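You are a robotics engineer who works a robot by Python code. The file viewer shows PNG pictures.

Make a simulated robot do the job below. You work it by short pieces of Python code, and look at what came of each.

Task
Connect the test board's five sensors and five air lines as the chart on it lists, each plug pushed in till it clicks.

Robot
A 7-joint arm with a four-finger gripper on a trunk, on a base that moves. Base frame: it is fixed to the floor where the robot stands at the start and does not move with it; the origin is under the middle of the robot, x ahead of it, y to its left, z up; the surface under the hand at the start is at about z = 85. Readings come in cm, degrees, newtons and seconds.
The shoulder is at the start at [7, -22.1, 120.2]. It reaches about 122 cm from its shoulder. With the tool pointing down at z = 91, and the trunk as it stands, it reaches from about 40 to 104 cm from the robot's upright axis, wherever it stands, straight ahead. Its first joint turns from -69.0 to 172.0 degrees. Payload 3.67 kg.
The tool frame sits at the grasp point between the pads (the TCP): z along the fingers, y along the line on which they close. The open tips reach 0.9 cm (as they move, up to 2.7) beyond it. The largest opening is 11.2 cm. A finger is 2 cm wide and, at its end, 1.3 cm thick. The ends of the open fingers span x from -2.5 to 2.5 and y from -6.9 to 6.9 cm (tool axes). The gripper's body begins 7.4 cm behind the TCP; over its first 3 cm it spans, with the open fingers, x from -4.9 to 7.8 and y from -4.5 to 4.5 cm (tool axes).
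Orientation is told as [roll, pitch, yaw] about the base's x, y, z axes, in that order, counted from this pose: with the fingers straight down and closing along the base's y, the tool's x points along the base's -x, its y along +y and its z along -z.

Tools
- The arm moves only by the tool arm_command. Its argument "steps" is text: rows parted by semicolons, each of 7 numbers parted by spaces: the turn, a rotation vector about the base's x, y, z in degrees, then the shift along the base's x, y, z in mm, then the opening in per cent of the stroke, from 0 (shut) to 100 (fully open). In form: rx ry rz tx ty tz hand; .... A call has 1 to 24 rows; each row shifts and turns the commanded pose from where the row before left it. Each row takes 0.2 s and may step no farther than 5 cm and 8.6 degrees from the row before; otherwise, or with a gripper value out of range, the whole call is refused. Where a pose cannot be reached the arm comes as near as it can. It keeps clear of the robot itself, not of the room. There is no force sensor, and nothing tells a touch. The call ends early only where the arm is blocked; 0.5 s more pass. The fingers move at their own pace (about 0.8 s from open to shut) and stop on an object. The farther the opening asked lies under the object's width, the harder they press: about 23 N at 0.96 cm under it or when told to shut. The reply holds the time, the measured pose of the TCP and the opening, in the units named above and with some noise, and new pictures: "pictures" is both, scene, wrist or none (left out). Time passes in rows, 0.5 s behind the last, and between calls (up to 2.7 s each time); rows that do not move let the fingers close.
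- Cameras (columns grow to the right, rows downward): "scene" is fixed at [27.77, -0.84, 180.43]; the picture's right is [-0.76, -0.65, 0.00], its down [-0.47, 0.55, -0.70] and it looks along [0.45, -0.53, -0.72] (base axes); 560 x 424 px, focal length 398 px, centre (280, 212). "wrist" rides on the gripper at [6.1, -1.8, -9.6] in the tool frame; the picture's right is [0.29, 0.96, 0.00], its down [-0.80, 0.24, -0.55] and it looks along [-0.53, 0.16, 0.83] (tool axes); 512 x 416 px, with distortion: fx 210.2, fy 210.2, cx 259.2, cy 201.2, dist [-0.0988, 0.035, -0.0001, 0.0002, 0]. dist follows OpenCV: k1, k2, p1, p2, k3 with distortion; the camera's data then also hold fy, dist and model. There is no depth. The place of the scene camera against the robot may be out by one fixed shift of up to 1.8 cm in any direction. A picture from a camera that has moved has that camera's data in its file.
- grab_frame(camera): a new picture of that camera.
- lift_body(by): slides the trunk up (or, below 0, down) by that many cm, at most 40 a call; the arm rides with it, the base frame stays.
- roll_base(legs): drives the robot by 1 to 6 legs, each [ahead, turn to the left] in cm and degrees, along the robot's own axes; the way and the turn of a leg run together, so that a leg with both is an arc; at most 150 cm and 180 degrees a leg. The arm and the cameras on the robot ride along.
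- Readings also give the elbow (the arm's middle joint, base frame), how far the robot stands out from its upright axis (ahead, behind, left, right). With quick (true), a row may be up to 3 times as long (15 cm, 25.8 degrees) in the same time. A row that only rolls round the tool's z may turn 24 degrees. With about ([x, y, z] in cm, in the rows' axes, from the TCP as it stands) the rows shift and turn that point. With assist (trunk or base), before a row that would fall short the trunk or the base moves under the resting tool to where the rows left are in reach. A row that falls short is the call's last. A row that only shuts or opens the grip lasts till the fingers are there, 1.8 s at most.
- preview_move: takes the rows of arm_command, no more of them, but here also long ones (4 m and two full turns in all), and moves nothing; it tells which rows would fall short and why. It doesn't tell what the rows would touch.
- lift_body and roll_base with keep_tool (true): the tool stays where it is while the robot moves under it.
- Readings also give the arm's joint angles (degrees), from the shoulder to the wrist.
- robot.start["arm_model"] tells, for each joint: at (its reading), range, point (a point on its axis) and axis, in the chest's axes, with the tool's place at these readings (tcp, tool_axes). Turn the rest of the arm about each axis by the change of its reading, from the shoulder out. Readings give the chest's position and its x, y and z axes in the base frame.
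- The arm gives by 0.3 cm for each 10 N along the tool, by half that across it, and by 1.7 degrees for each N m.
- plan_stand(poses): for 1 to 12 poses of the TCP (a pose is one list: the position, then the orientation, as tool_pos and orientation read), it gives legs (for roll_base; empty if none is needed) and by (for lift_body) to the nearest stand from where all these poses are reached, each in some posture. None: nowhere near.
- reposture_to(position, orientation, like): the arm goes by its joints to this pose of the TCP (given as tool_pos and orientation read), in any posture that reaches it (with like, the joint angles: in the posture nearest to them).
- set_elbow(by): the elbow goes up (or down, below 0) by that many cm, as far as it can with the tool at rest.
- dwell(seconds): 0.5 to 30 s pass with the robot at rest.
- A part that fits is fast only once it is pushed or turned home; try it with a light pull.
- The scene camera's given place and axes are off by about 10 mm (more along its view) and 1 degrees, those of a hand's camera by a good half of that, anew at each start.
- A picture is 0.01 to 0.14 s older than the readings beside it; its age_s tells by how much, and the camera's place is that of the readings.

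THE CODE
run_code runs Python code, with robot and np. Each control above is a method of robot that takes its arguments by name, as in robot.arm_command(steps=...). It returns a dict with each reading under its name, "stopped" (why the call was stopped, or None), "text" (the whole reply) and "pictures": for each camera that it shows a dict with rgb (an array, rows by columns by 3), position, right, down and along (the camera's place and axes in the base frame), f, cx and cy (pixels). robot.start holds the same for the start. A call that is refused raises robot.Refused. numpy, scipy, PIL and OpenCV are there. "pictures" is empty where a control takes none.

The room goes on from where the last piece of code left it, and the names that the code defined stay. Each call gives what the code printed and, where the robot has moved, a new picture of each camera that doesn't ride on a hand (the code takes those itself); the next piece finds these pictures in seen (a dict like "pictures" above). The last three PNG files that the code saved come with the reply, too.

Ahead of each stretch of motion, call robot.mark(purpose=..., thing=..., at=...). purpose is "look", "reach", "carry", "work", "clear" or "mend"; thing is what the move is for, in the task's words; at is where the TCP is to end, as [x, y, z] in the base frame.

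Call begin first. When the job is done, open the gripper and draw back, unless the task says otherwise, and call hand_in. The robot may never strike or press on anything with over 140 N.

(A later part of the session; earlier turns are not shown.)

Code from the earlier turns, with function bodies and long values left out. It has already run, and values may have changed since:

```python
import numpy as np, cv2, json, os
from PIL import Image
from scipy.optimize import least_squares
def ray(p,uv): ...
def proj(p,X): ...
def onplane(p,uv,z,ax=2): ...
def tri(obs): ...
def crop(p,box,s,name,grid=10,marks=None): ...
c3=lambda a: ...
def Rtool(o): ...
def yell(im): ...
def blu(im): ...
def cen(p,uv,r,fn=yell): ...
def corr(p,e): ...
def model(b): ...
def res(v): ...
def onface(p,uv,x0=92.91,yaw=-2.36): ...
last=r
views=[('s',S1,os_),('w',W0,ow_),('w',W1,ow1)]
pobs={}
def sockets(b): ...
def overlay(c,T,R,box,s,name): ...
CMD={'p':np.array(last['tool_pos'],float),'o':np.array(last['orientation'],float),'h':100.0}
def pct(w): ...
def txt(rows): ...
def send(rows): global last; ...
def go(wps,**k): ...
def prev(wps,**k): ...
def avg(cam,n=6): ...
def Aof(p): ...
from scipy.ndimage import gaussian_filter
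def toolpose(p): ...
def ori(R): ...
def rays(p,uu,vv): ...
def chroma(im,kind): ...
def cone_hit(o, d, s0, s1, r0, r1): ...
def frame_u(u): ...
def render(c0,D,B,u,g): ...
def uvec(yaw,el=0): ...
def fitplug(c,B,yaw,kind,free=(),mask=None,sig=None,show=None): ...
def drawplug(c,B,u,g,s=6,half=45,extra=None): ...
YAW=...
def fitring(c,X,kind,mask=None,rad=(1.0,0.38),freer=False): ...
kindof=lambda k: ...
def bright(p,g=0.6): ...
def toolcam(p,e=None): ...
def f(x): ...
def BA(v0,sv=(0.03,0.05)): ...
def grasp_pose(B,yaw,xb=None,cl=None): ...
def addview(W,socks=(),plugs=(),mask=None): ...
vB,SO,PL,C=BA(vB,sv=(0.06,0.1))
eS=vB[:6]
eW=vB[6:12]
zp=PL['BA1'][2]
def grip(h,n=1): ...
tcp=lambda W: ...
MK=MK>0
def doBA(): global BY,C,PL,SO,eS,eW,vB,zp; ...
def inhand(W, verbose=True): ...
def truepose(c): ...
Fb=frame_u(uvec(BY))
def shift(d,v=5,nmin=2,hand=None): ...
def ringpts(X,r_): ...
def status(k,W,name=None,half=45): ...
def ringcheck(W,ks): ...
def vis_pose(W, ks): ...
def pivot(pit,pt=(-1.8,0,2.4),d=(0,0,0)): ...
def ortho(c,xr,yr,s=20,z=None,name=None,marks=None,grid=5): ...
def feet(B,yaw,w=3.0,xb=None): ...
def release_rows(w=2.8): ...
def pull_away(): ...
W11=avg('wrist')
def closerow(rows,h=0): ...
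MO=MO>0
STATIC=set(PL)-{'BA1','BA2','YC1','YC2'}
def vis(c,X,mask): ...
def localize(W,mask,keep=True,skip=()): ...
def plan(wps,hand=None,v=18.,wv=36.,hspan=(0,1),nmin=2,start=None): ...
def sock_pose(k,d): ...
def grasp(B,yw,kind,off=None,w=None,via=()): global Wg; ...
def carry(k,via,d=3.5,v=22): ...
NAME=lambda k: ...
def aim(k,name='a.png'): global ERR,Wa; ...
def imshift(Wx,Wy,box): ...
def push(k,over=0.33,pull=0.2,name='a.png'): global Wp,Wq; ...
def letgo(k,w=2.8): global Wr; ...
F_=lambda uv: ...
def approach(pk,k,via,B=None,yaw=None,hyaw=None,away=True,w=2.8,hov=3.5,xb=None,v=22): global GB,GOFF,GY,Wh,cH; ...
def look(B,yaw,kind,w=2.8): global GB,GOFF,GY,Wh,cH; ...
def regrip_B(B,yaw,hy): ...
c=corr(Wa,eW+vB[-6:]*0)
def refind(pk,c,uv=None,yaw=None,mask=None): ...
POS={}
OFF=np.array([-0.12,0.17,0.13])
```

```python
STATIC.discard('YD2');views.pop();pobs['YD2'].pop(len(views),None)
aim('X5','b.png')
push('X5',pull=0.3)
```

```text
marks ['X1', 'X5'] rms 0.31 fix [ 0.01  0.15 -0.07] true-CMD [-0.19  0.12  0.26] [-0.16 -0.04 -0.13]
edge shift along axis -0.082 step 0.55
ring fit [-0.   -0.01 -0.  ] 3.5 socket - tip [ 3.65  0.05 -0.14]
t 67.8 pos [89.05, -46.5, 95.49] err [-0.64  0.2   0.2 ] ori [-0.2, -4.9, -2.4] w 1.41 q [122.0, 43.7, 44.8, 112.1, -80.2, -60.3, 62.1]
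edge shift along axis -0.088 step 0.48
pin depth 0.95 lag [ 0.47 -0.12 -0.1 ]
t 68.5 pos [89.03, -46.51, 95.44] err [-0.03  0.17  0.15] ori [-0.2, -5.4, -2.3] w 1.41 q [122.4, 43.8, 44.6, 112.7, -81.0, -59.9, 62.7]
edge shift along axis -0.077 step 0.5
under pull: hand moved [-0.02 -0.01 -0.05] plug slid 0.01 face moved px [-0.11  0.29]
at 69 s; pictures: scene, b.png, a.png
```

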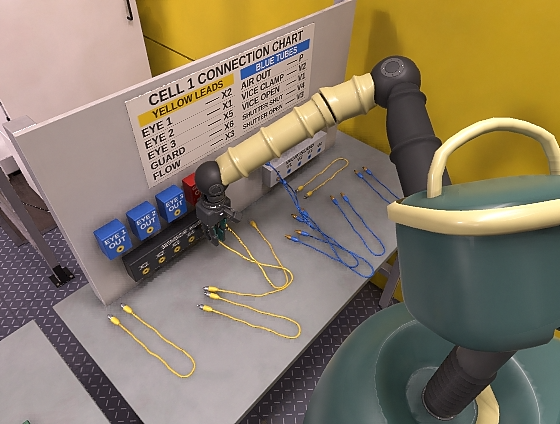

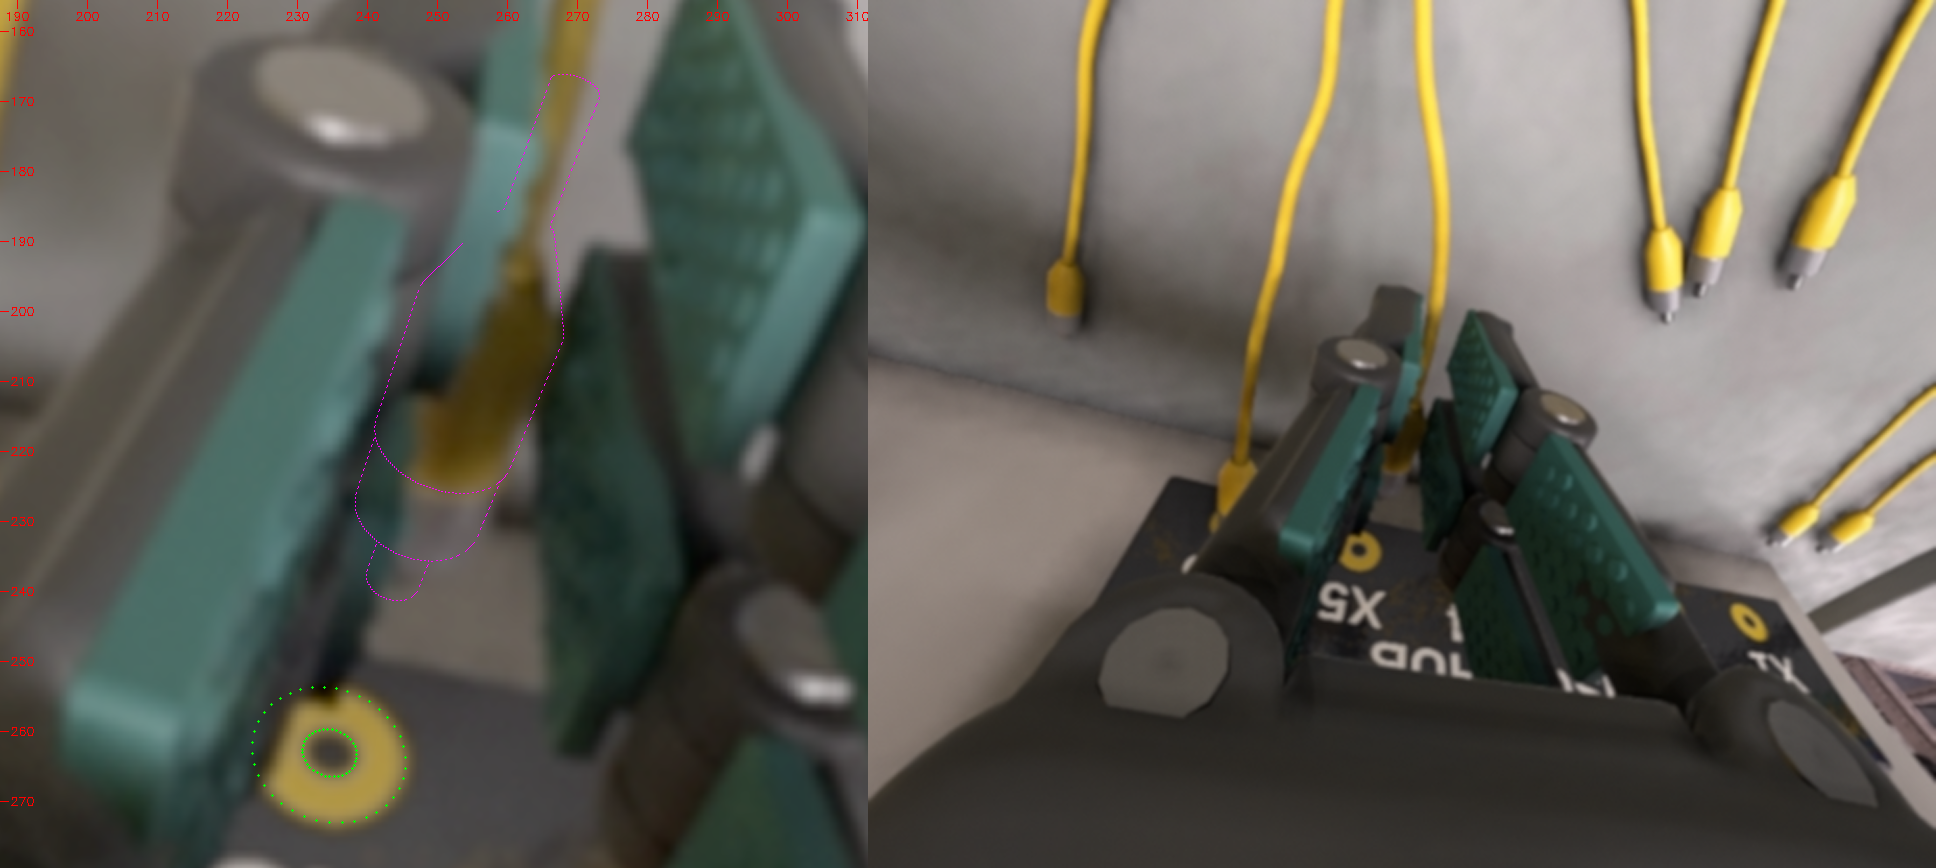

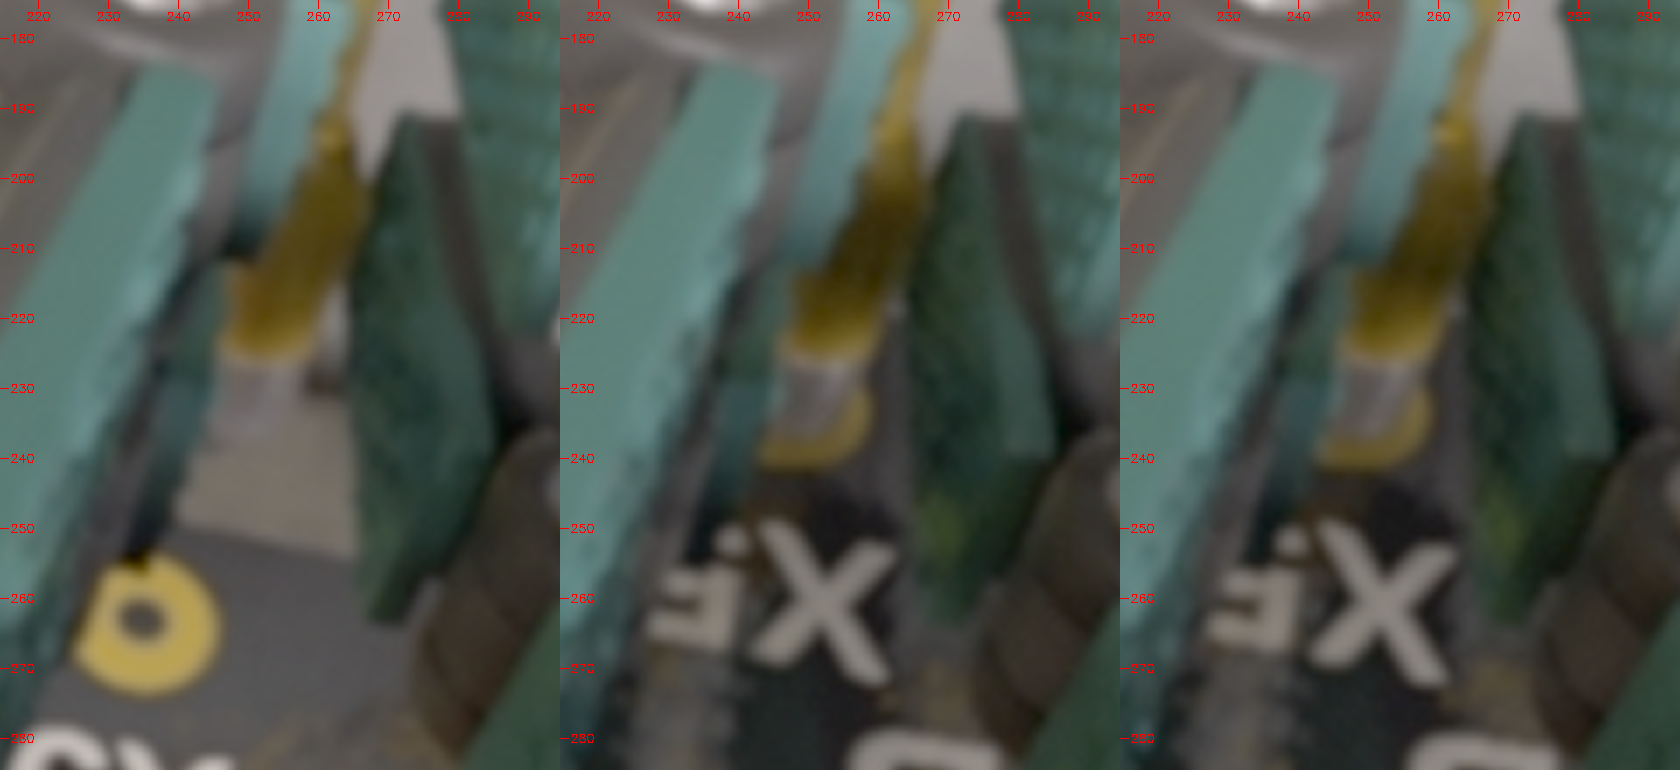

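```python
Image.fromarray(letgo('X5')).save('a.png')
S9=avg('scene');cS=corr(S9,eS);c=corr(Wr,eW)
A=ortho(cS,(52,97),(-68,-22),s=20,z=zp);Bq=ortho(c,(52,97),(-68,-22),s=20,z=zp);Image.fromarray(np.hstack([A,Bq])).save('b.png')
```

```text
t 69.3 pos [89.05, -46.56, 95.38] err [-0.01  0.12  0.09] ori [-0.1, -5.5, -2.4] w 2.79 q [122.3, 43.9, 44.5, 112.8, -81.0, -59.8, 62.7]
spring back [ 0.02 -0.05 -0.06]
at 69 s; pictures: scene, a.png, b.png
```

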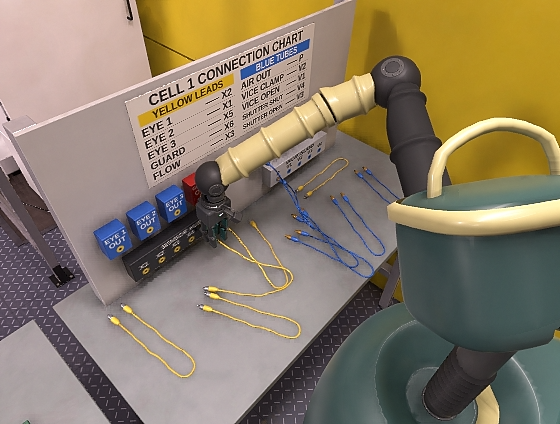

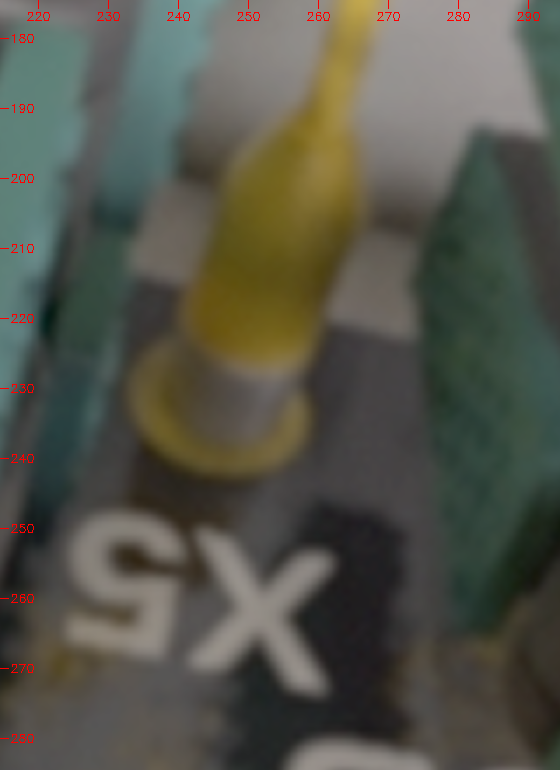

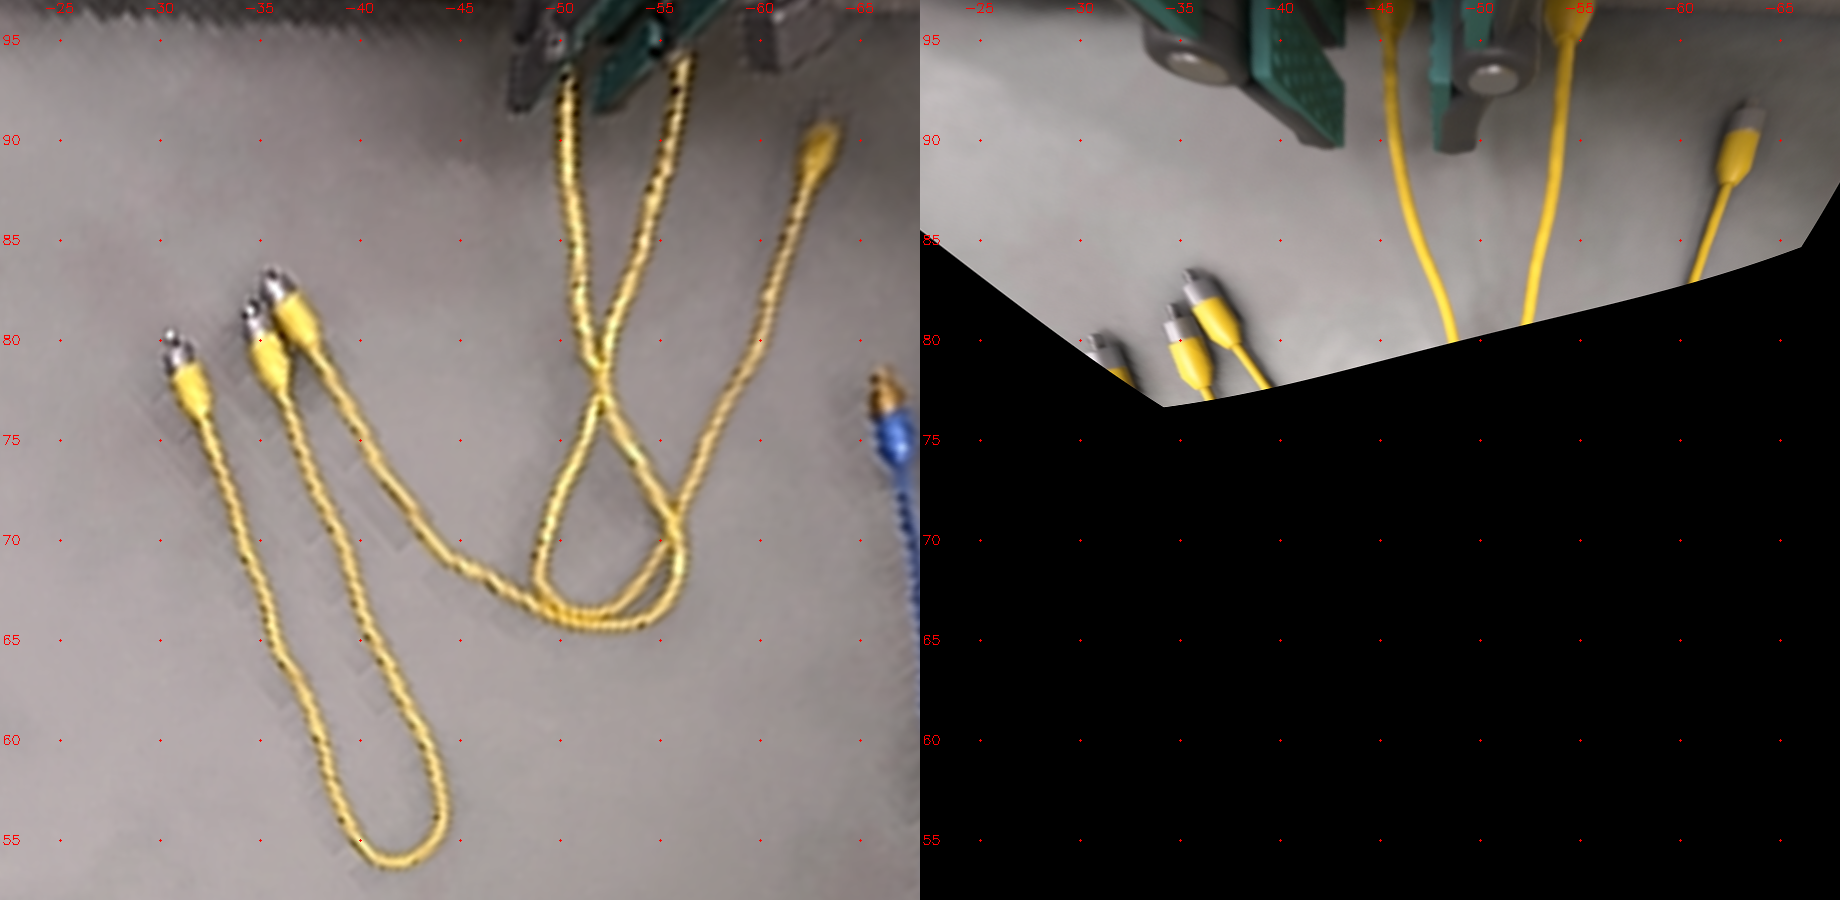

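```python
B=PL['YB2']+1.15*uvec(22.5);STATIC.discard('YB2')
T,o,_=grasp_pose(B,22.5);robot.mark(purpose='reach',thing=NAME('X3'),at=T.round(1).tolist())
go([pull_away(),([80,-41,98],[0,-4,12]),(T-3.5*uvec(22.5)+[0,0,3.2]-OFF,o)],v=18,wv=40,hand=pct(2.4),hspan=(0.4,0.7))
look(B,22.5,'Y',2.4)
ortho(cH,(66,88),(-48,-26),s=36,z=zp-0.2,name='a.png',marks=feet(GB,GY,2.4)+feet(GB-3.5*uvec(GY),GY,2.4))
```

```text
t 72.1 pos [73.59, -37.87, 91.05] err [-0.12  0.04  0.09] ori [-0.2, -4.1, 22.6] w 2.4 q [120.1, 40.3, 45.4, 131.2, -91.7, -55.9, 62.5]
no landmarks
plug [ 79.91 -35.21  85.61] moved [-0.02 -0.09  0.  ] yaw 22.1 fit 0.067 GOFF [-0.08  0.09  0.12]
at 72 s; pictures: scene, b.png, a.png
```

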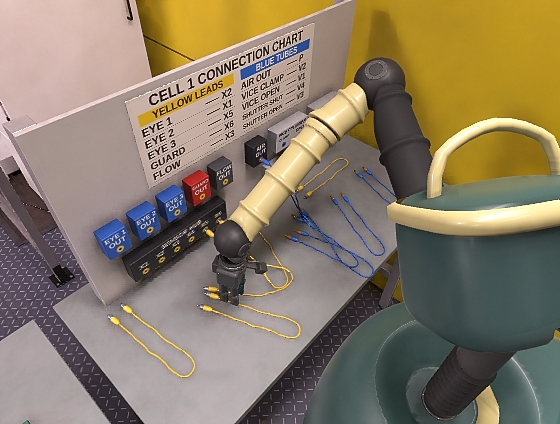

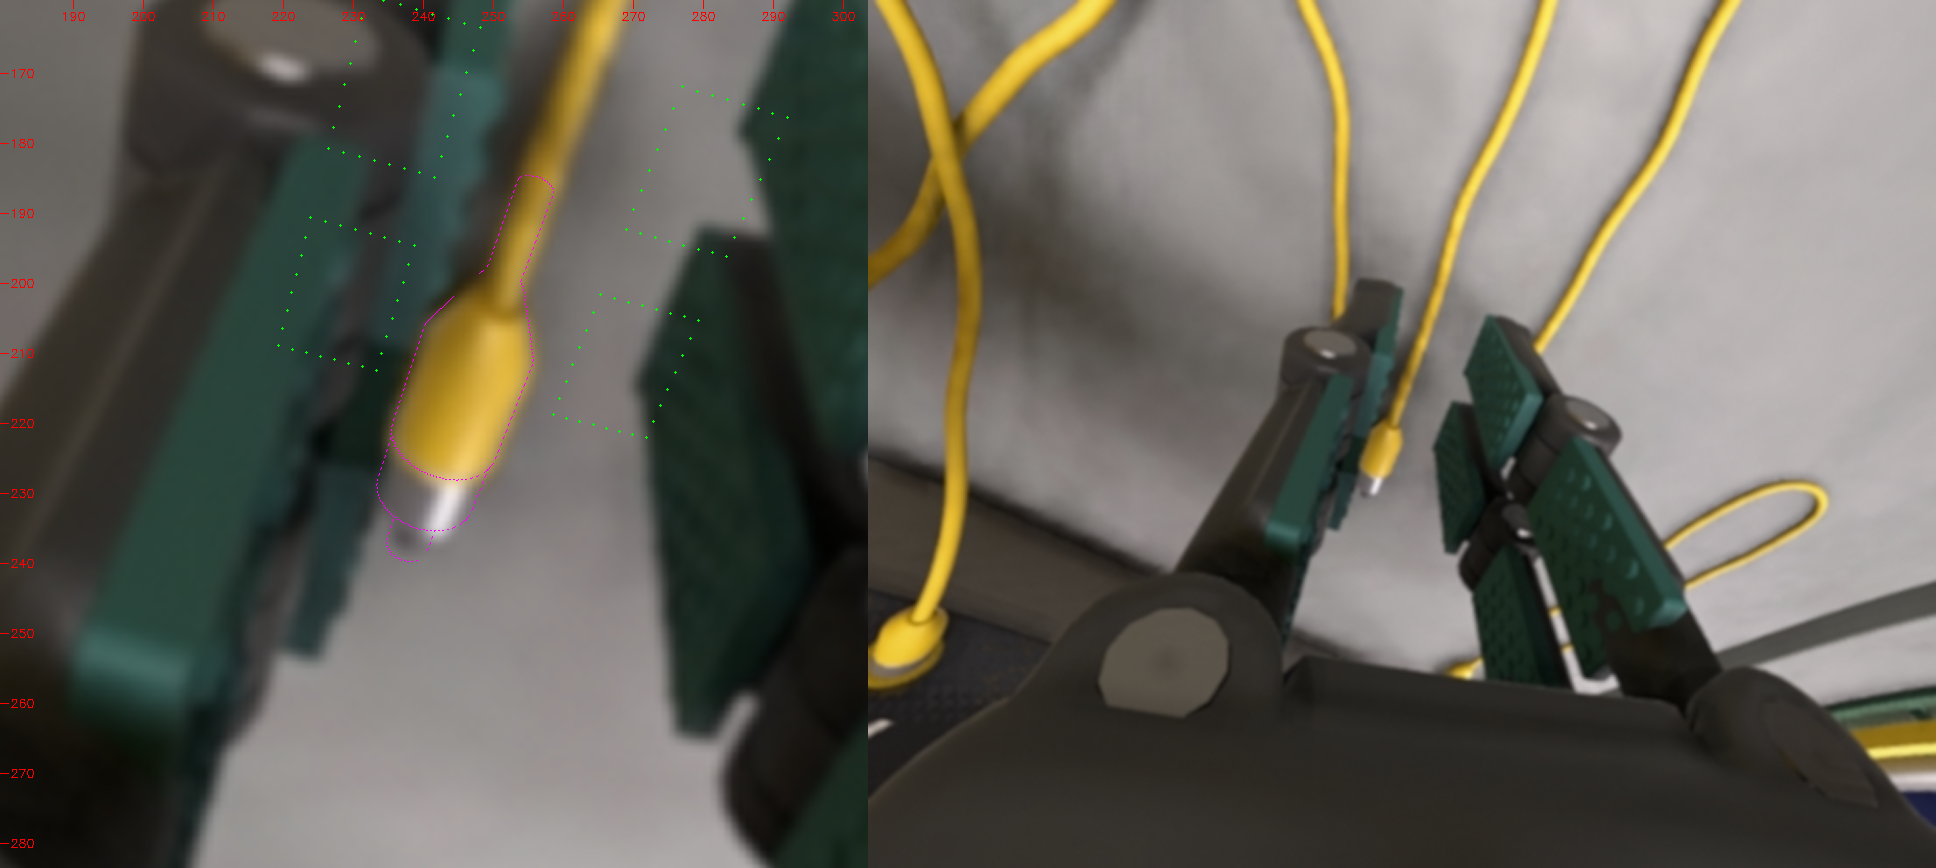

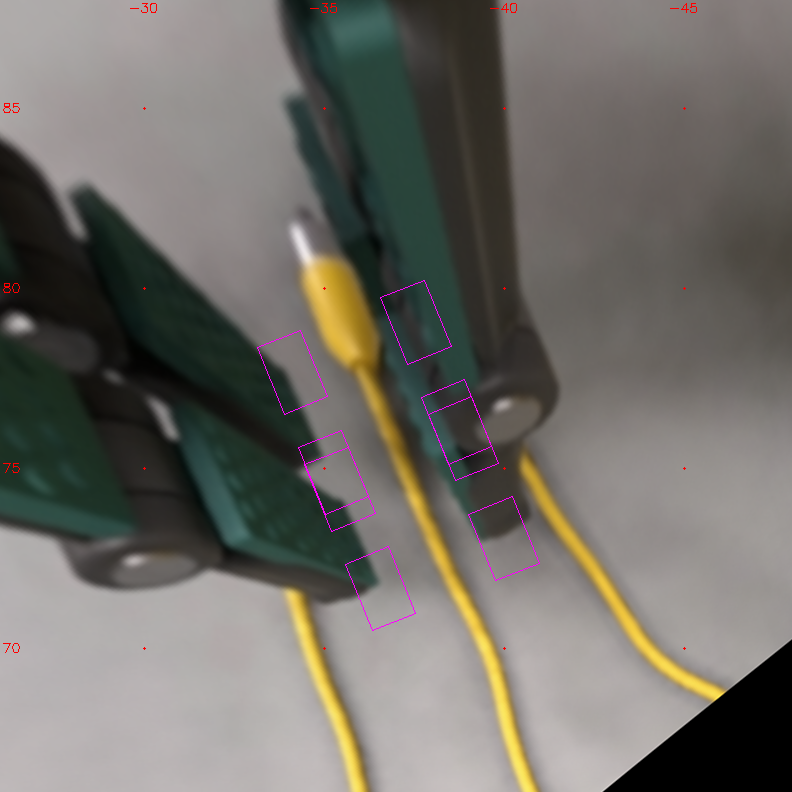

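```python
OFF=np.array([-0.13,0.13,0.16])
T,o,_=grasp_pose(GB,GY);u=uvec(GY)
grasp(GB,GY,'Y',off=GOFF,via=[(T-GOFF-3.55*u+[0,0,0.7],o),(T-GOFF-3.0*u+[0,0,0.05],o)])
carry('X3',[(CMD['p']+[0.3,0.3,3],CMD['o']),([80,-36,94],[0,-5,8])],v=14)
aim('X3')
S9=avg('scene');ortho(corr(S9,eS),(52,97),(-68,-18),s=16,z=zp,name='b.png')
```

```text
t 74.1 pos [76.79, -36.5, 87.86] err [-0.09  0.06  0.1 ] ori [0.0, -3.9, 22.1] w 1.4 q [116.4, 37.1, 45.3, 126.0, -92.3, -53.8, 61.8]
edge shift along axis -0.043 step 0.42
t 75.9 pos [85.04, -35.91, 95.51] err [0.02 0.21 0.11] ori [-0.1, -5.6, -2.3] w 1.4 q [120.5, 35.5, 49.0, 116.9, -82.1, -59.0, 75.7]
marks ['YA2'] rms 0.14 fix [-0.02  0.01 -0.01] true-CMD [-0.1   0.13  0.22] [-0.06 -0.07 -0.08]
edge shift along axis -0.055 step 0.52
ring fit [-0.   -0.1   0.01] 3.5 socket - tip [ 3.52 -0.08 -0.06]
at 76 s; pictures: scene, a.png, b.png
```

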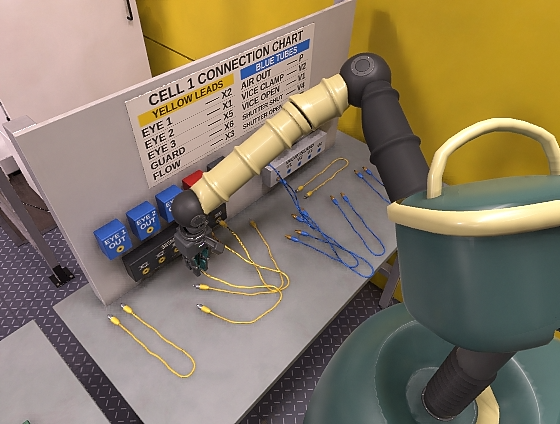

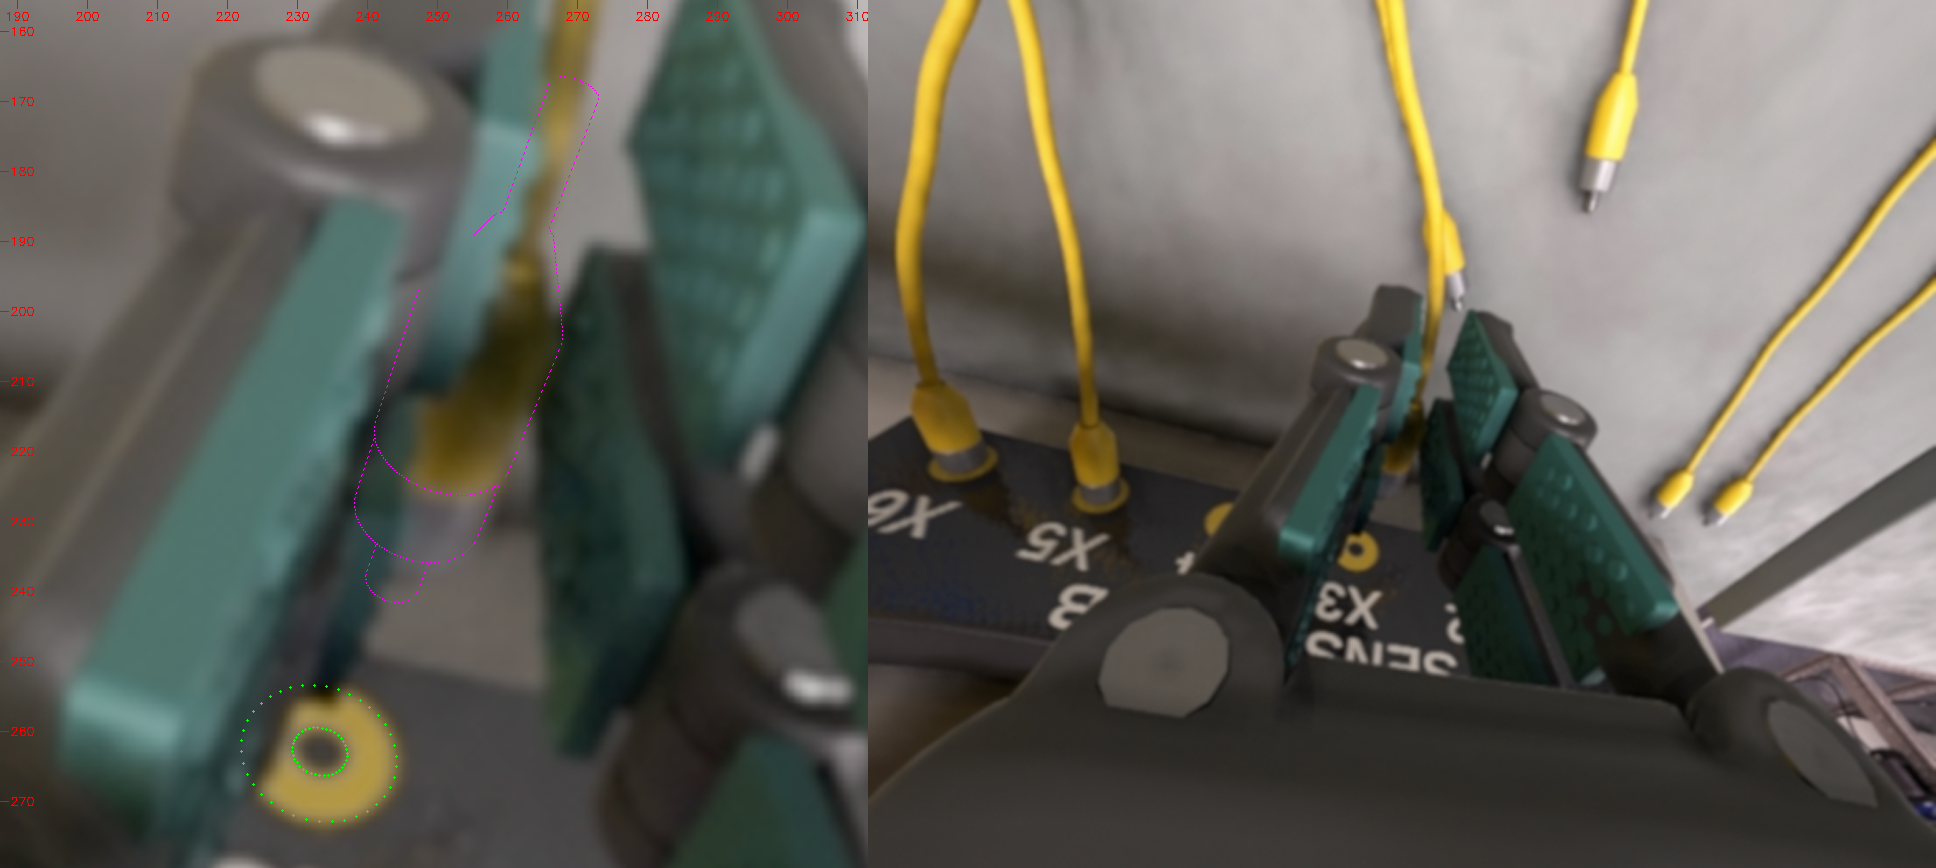

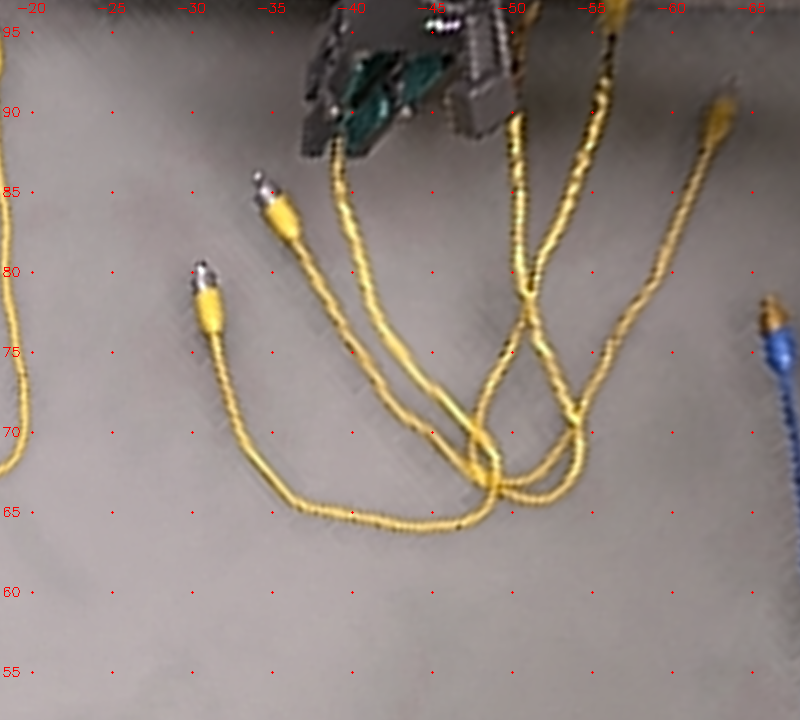

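```python
def push(k,over=0.3,pull=0.28,name='a.png',auto=True,w=2.8):
    global Wp,Wq
    robot.mark(purpose='work',thing=NAME(k),at=sock_pose(k,-1.1)[0].round(1).tolist())
    p0=CMD['p'].copy();o=CMD['o'].copy();r0=np.array(last['tool_pos']);lp=1.08 if kindof(k)=='B' else 1.0
    rows=plan([(p0+Fb@[ERR[0]*0.5,ERR[1],ERR[2]],o),(p0+Fb@[ERR[0]+lp+over,ERR[1],ERR[2]],o)],v=4.5)
    send(rows);Wp=avg('wrist',4);r1=np.array(last['tool_pos']);s1=inhand(Wp,False);depth=(Fb.T@(r1-r0))[0]-ERR[0]+s1-inhand(Wa,False)
    lag=(Fb.T@((CMD['p']-p0)-(r1-r0)));print('pin depth',round(depth,2),'lag',lag.round(2),'slid',round(s1-inhand(Wa,False),2))
    ok=depth>lp-0.28;Wq=Wp;ims=[]
    if ok:
        shift([-(0.5*(float(np.clip(lag[0],0.1,0.55))+over)+pull),0,0],v=2.5);Wq=avg('wrist',4);r2=np.array(last['tool_pos']);s2=inhand(Wq,False);d=imshift(Wp,Wq,(240,243,263,272))
        print('under pull: hand moved',(Fb.T@(r2-r1)).round(2),'plug slid',round(s2-s1,2),'face moved px',d);ok=abs(d[1])<0.8 and abs(s2-s1)<0.06
        if ok and auto: ims=[letgo(k,w)];print('on release face moved px',imshift(Wq,Wr,(243,243,263,272)))
    Image.fromarray(np.hstack([crop(bright(W,0.6),(215,175,295,285),7,None) for W in(Wp,Wq)]+ims)).save(name);print('HOLDS' if ok else 'NOT SURE');return ok
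def maps(xr,yr,s=20,name='b.png',W=None,marks=None):
    global S9,cS
    S9=avg('scene');cS=corr(S9,eS);c=corr(W or avg('wrist',3),eW)
    Image.fromarray(np.hstack([ortho(cS,xr,yr,s=s,z=zp,marks=marks),ortho(c,xr,yr,s=s,z=zp,marks=marks)])).save(name)
push('X3');maps((55,97),(-68,-22))
```

```text
t 78.0 pos [89.33, -36.27, 95.5] err [-0.5   0.11  0.16] ori [0.0, -5.2, -2.3] w 1.4 q [118.5, 34.3, 49.7, 110.4, -79.5, -59.7, 70.2]
pin depth 0.79 lag [ 0.52  0.11 -0.05] slid 0.01
t 78.9 pos [89.33, -36.28, 95.47] err [0.19 0.08 0.13] ori [0.0, -5.7, -2.2] w 1.4 q [118.8, 34.4, 49.5, 110.9, -80.1, -59.2, 70.8]
under pull: hand moved [ 0.   -0.01 -0.03] plug slid -0.01 face moved px [ 0.11 -0.16]
t 79.7 pos [89.11, -36.26, 95.45] err [-0.03  0.1   0.11] ori [0.0, -5.7, -2.2] w 2.8 q [119.0, 34.5, 49.4, 111.3, -80.2, -59.1, 71.0]
spring back [-0.22  0.01 -0.02]
on release face moved px [-0.27  1.58]
HOLDS
at 80 s; pictures: scene, a.png, b.png
```

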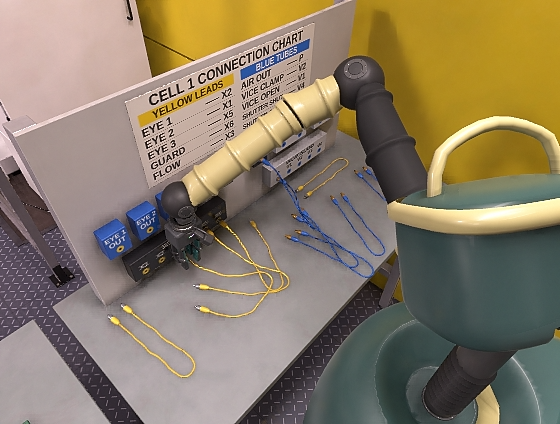

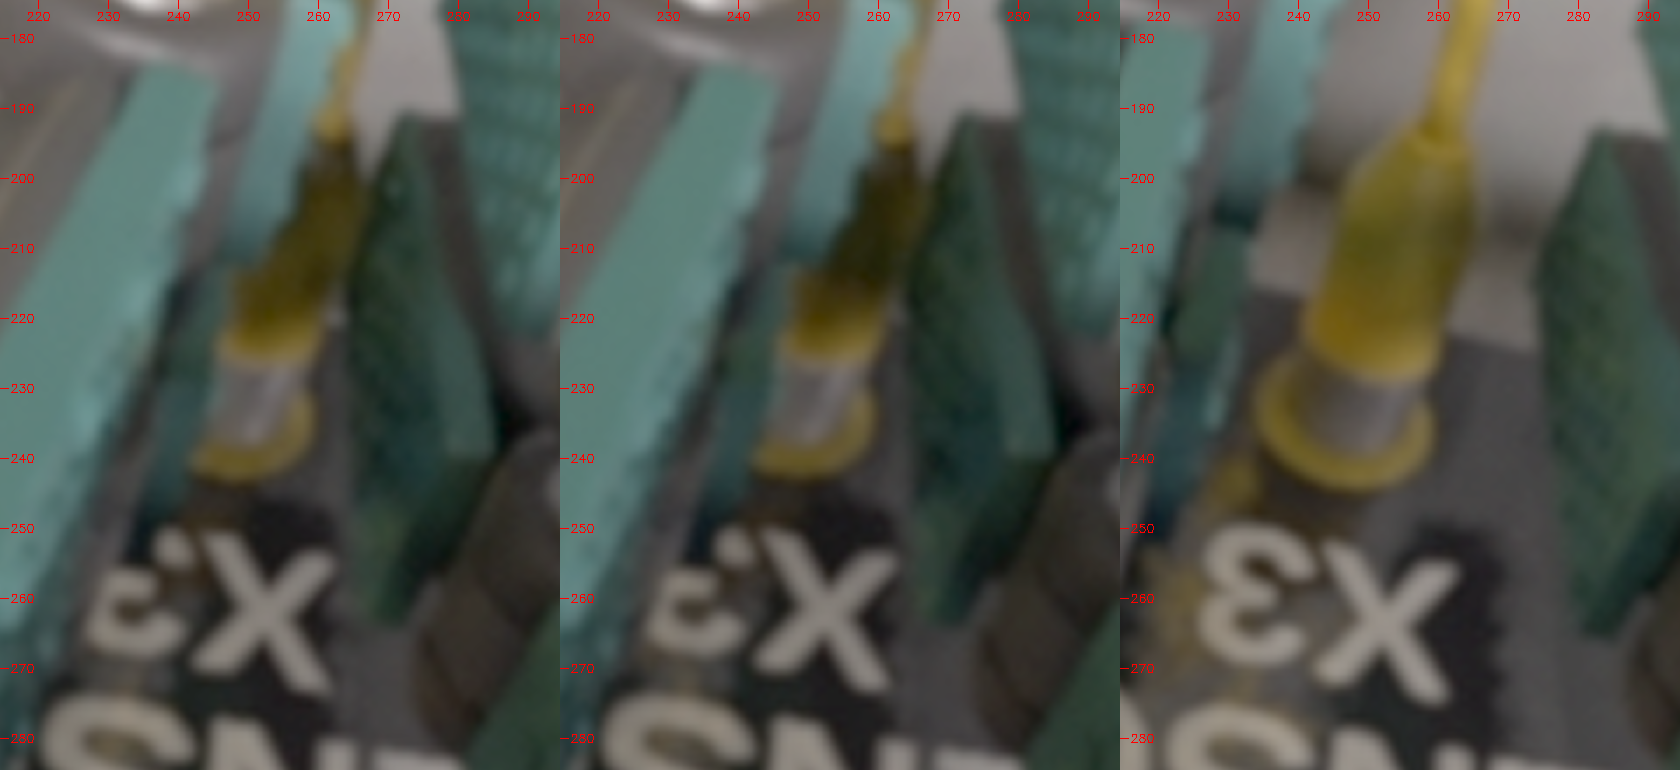

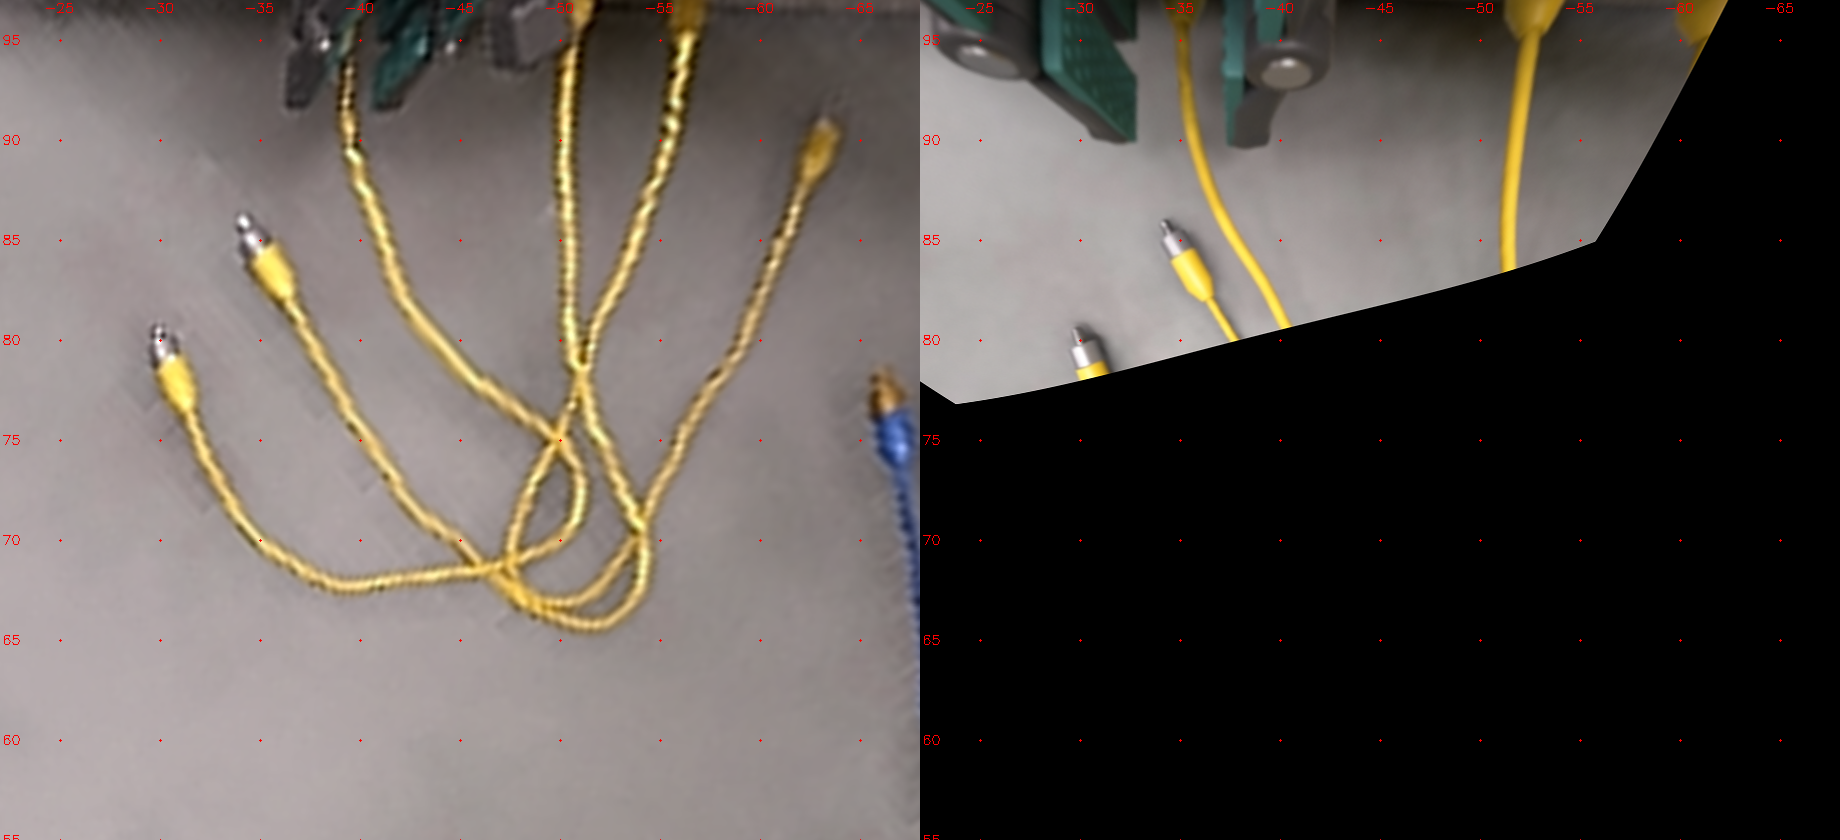

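```python
def samp(I,q): q=np.atleast_2d(q).astype(np.float32);return cv2.remap(I,q[:,0:1],q[:,1:2],cv2.INTER_CUBIC).ravel()
def edge(ss,P,sign=-1):
    gr=sign*np.gradient(gaussian_filter(P,1.5));i=np.argmax(gr);w=np.clip(gr-0.5*gr[i],0,None)*(np.abs(ss-ss[i])<0.25);return (w*ss).sum()/w.sum()
def seat(W,k,angs=(-30,-15,0,15,30,45)):
    c=corr(W,eW);im=W['rgb'].astype(np.float32);I=yell(im) if kindof(k)=='Y' else blu(im);X=SO[k].copy();n=Fb[:,0]
    d=c['position']-X;a0=np.degrees(np.arctan2(d@Fb[:,1],d[2]));dirn=lambda a:np.cos(np.radians(a))*Fb[:,2]+np.sin(np.radians(a))*Fb[:,1]
    for it in range(3):
        rs=np.linspace(0.72,1.45,50) if it else np.linspace(0.6,1.6,50);A=[];b=[]
        for a in a0+np.arange(-70,71,14):
            A.append([np.sin(np.radians(a)),np.cos(np.radians(a))]);b.append(edge(rs,samp(I,proj(c,X+np.outer(rs,dirn(a)))))-0.99)
        A=np.array(A);b=np.array(b);x=least_squares(lambda x:A@x-b,[0,0],loss='soft_l1',f_scale=0.02).x;X=X+Fb[:,1]*x[0]+Fb[:,2]*x[1]
    ss=np.linspace(0.55,1.9,70);J=chroma(im,kindof(k));e=[edge(ss,samp(J,proj(c,X+0.7*dirn(a0+a)-np.outer(ss,n))),1) for a in(-30,-15,0,15,30)]
    print(k,'body edge from face',np.round(np.median(e),3),np.round(e,2),'ring',(X-SO[k]).round(2),'rms',np.std(A@x-b).round(3));return np.median(e)
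seat(Wr,'X3');seat(Wr,'X5');seat(Wa,'X5');seat(Wa,'X6');seat(W11,'P')
SEAT={'X3':Wr};crop(bright(Wr,0.7),(0,130,300,290),5,'a.png')
```

```text
X3 body edge from face 1.349 [1.25 1.29 1.35 1.35 1.36] ring [-0.   -0.04 -0.04] rms 0.019
X5 body edge from face 1.212 [1.24 1.22 1.21 1.21 1.16] ring [ 0.    0.   -0.02] rms 0.025
X5 body edge from face 1.266 [1.34 1.36 1.27 1.24 1.16] ring [-0.01 -0.14  0.02] rms 0.014
X6 body edge from face 1.253 [1.35 1.34 1.25 1.2  1.18] ring [-0.01 -0.2   0.01] rms 0.021
P body edge from face 1.121 [1.13 1.12 1.13 1.11 1.11] ring [-0.   -0.11 -0.02] rms 0.013
at 80 s; pictures: a.png
```

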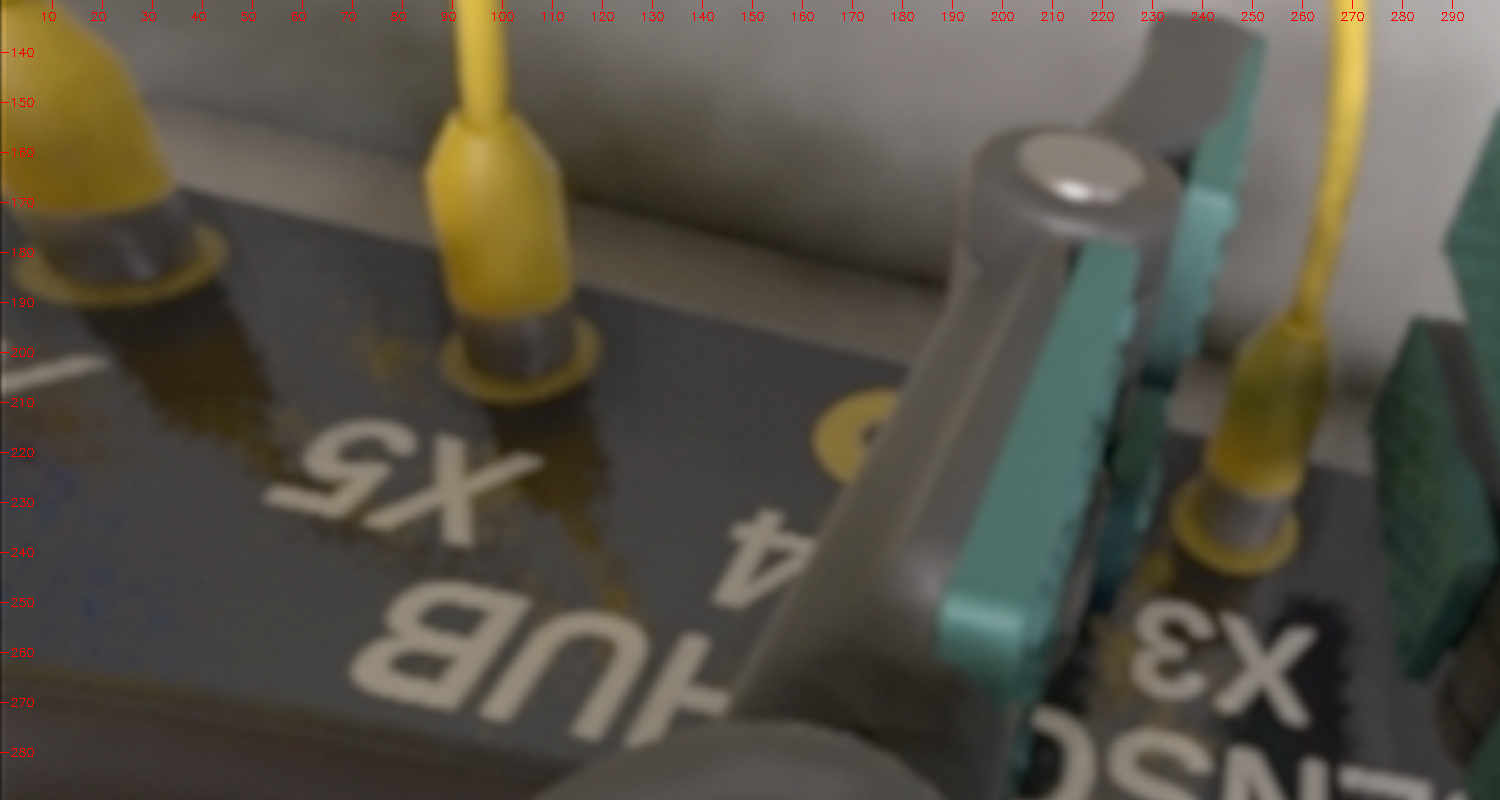

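```python
def seat(W,k,pr=False):
    c=corr(W,eW);im=W['rgb'].astype(np.float32);I=yell(im) if kindof(k)=='Y' else blu(im);X=SO[k].copy();n=Fb[:,0]
    d=c['position']-X;a0=np.degrees(np.arctan2(d@Fb[:,1],d[2]));dirn=lambda a:np.cos(np.radians(a))*Fb[:,2]+np.sin(np.radians(a))*Fb[:,1]
    for it in range(3):
        rs=np.linspace(0.72,1.45,50) if it else np.linspace(0.6,1.6,50);A=[];b=[]
        for a in a0+np.arange(-70,71,14):
            A.append([np.sin(np.radians(a)),np.cos(np.radians(a))]);b.append(edge(rs,samp(I,proj(c,X+np.outer(rs,dirn(a)))))-0.99)
        A=np.array(A);b=np.array(b);x=least_squares(lambda x:A@x-b,[0,0],loss='soft_l1',f_scale=0.02).x;X=X+Fb[:,1]*x[0]+Fb[:,2]*x[1]
    ss=np.linspace(0.55,1.9,70);e=[edge(ss,samp(I,proj(c,X+0.7*dirn(a0+a)-np.outer(ss,n))),1) for a in(-30,-15,0,15,30)]
    rs=np.linspace(0.3,0.95,50);ri=[edge(rs,samp(I,proj(c,X+np.outer(rs,dirn(a0+a)))),1) for a in(-30,-15,0,15,30)]
    print(k,'body edge from face %.2f'%np.median(e),np.round(e,2),'ring inner edge %.2f'%np.median(ri),'view slope %.2f'%(np.hypot(d@Fb[:,1],d[2])/abs(d@n)));return np.median(e)
for W,k in((Wr,'X3'),(Wr,'X5'),(Wa,'X5'),(Wa,'X6'),(W11,'P')): seat(W,k)
```

```text
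X3 body edge from face 1.33 [1.26 1.3  1.33 1.33 1.35] ring inner edge 0.60 view slope 0.93
X5 body edge from face 1.23 [1.27 1.24 1.23 1.22 1.18] ring inner edge 0.59 view slope 1.16
X5 body edge from face 1.26 [1.33 1.31 1.26 1.23 1.19] ring inner edge 0.61 view slope 0.87
X6 body edge from face 1.26 [1.32 1.3  1.26 1.22 1.2 ] ring inner edge 0.57 view slope 1.10
P body edge from face 1.12 [1.12 1.12 1.13 1.11 1.11] ring inner edge 0.63 view slope 0.98
at 80 s; pictures: none, as the robot has not moved
```

```python
c=corr(Wr,eW);B,yw=refind('YC1',c,uv=proj(c,[83.2,-35.7,zp]),yaw=31,mask=MO);STATIC.discard('YB1')
T,o,_=grasp_pose(B,yw);n=uvec(yw+90)
approach('YC1','EYE3',[(T+3.2*n+[1.5,0,9.5],[0,-4,18]),(T+3.0*n+[0,0,3.2],None)],B=B,yaw=yw,hov=2.6,v=16)
seat(Wh,'X3');crop(bright(Wh,0.7),(0,200,256,416),5,'a.png')
```

```text
YC1 [ 84.27 -35.12  85.61] 31.1 0.057
t 82.0 pos [81.44, -36.77, 90.28] err [-0.07  0.22 -0.05] ori [0.0, -4.1, 31.2] w 2.8 q [116.1, 38.3, 48.3, 120.5, -86.8, -56.2, 44.9]
no landmarks
plug [ 84.15 -35.17  85.61] moved [-0.12 -0.05  0.  ] yaw 30.6 fit 0.056 GOFF [-0.13  0.14  0.11]
X3 body edge from face 1.18 [1.18 0.93 0.61 1.81 1.54] ring inner edge 0.42 view slope 0.50
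at 82 s; pictures: scene, b.png, a.png
```

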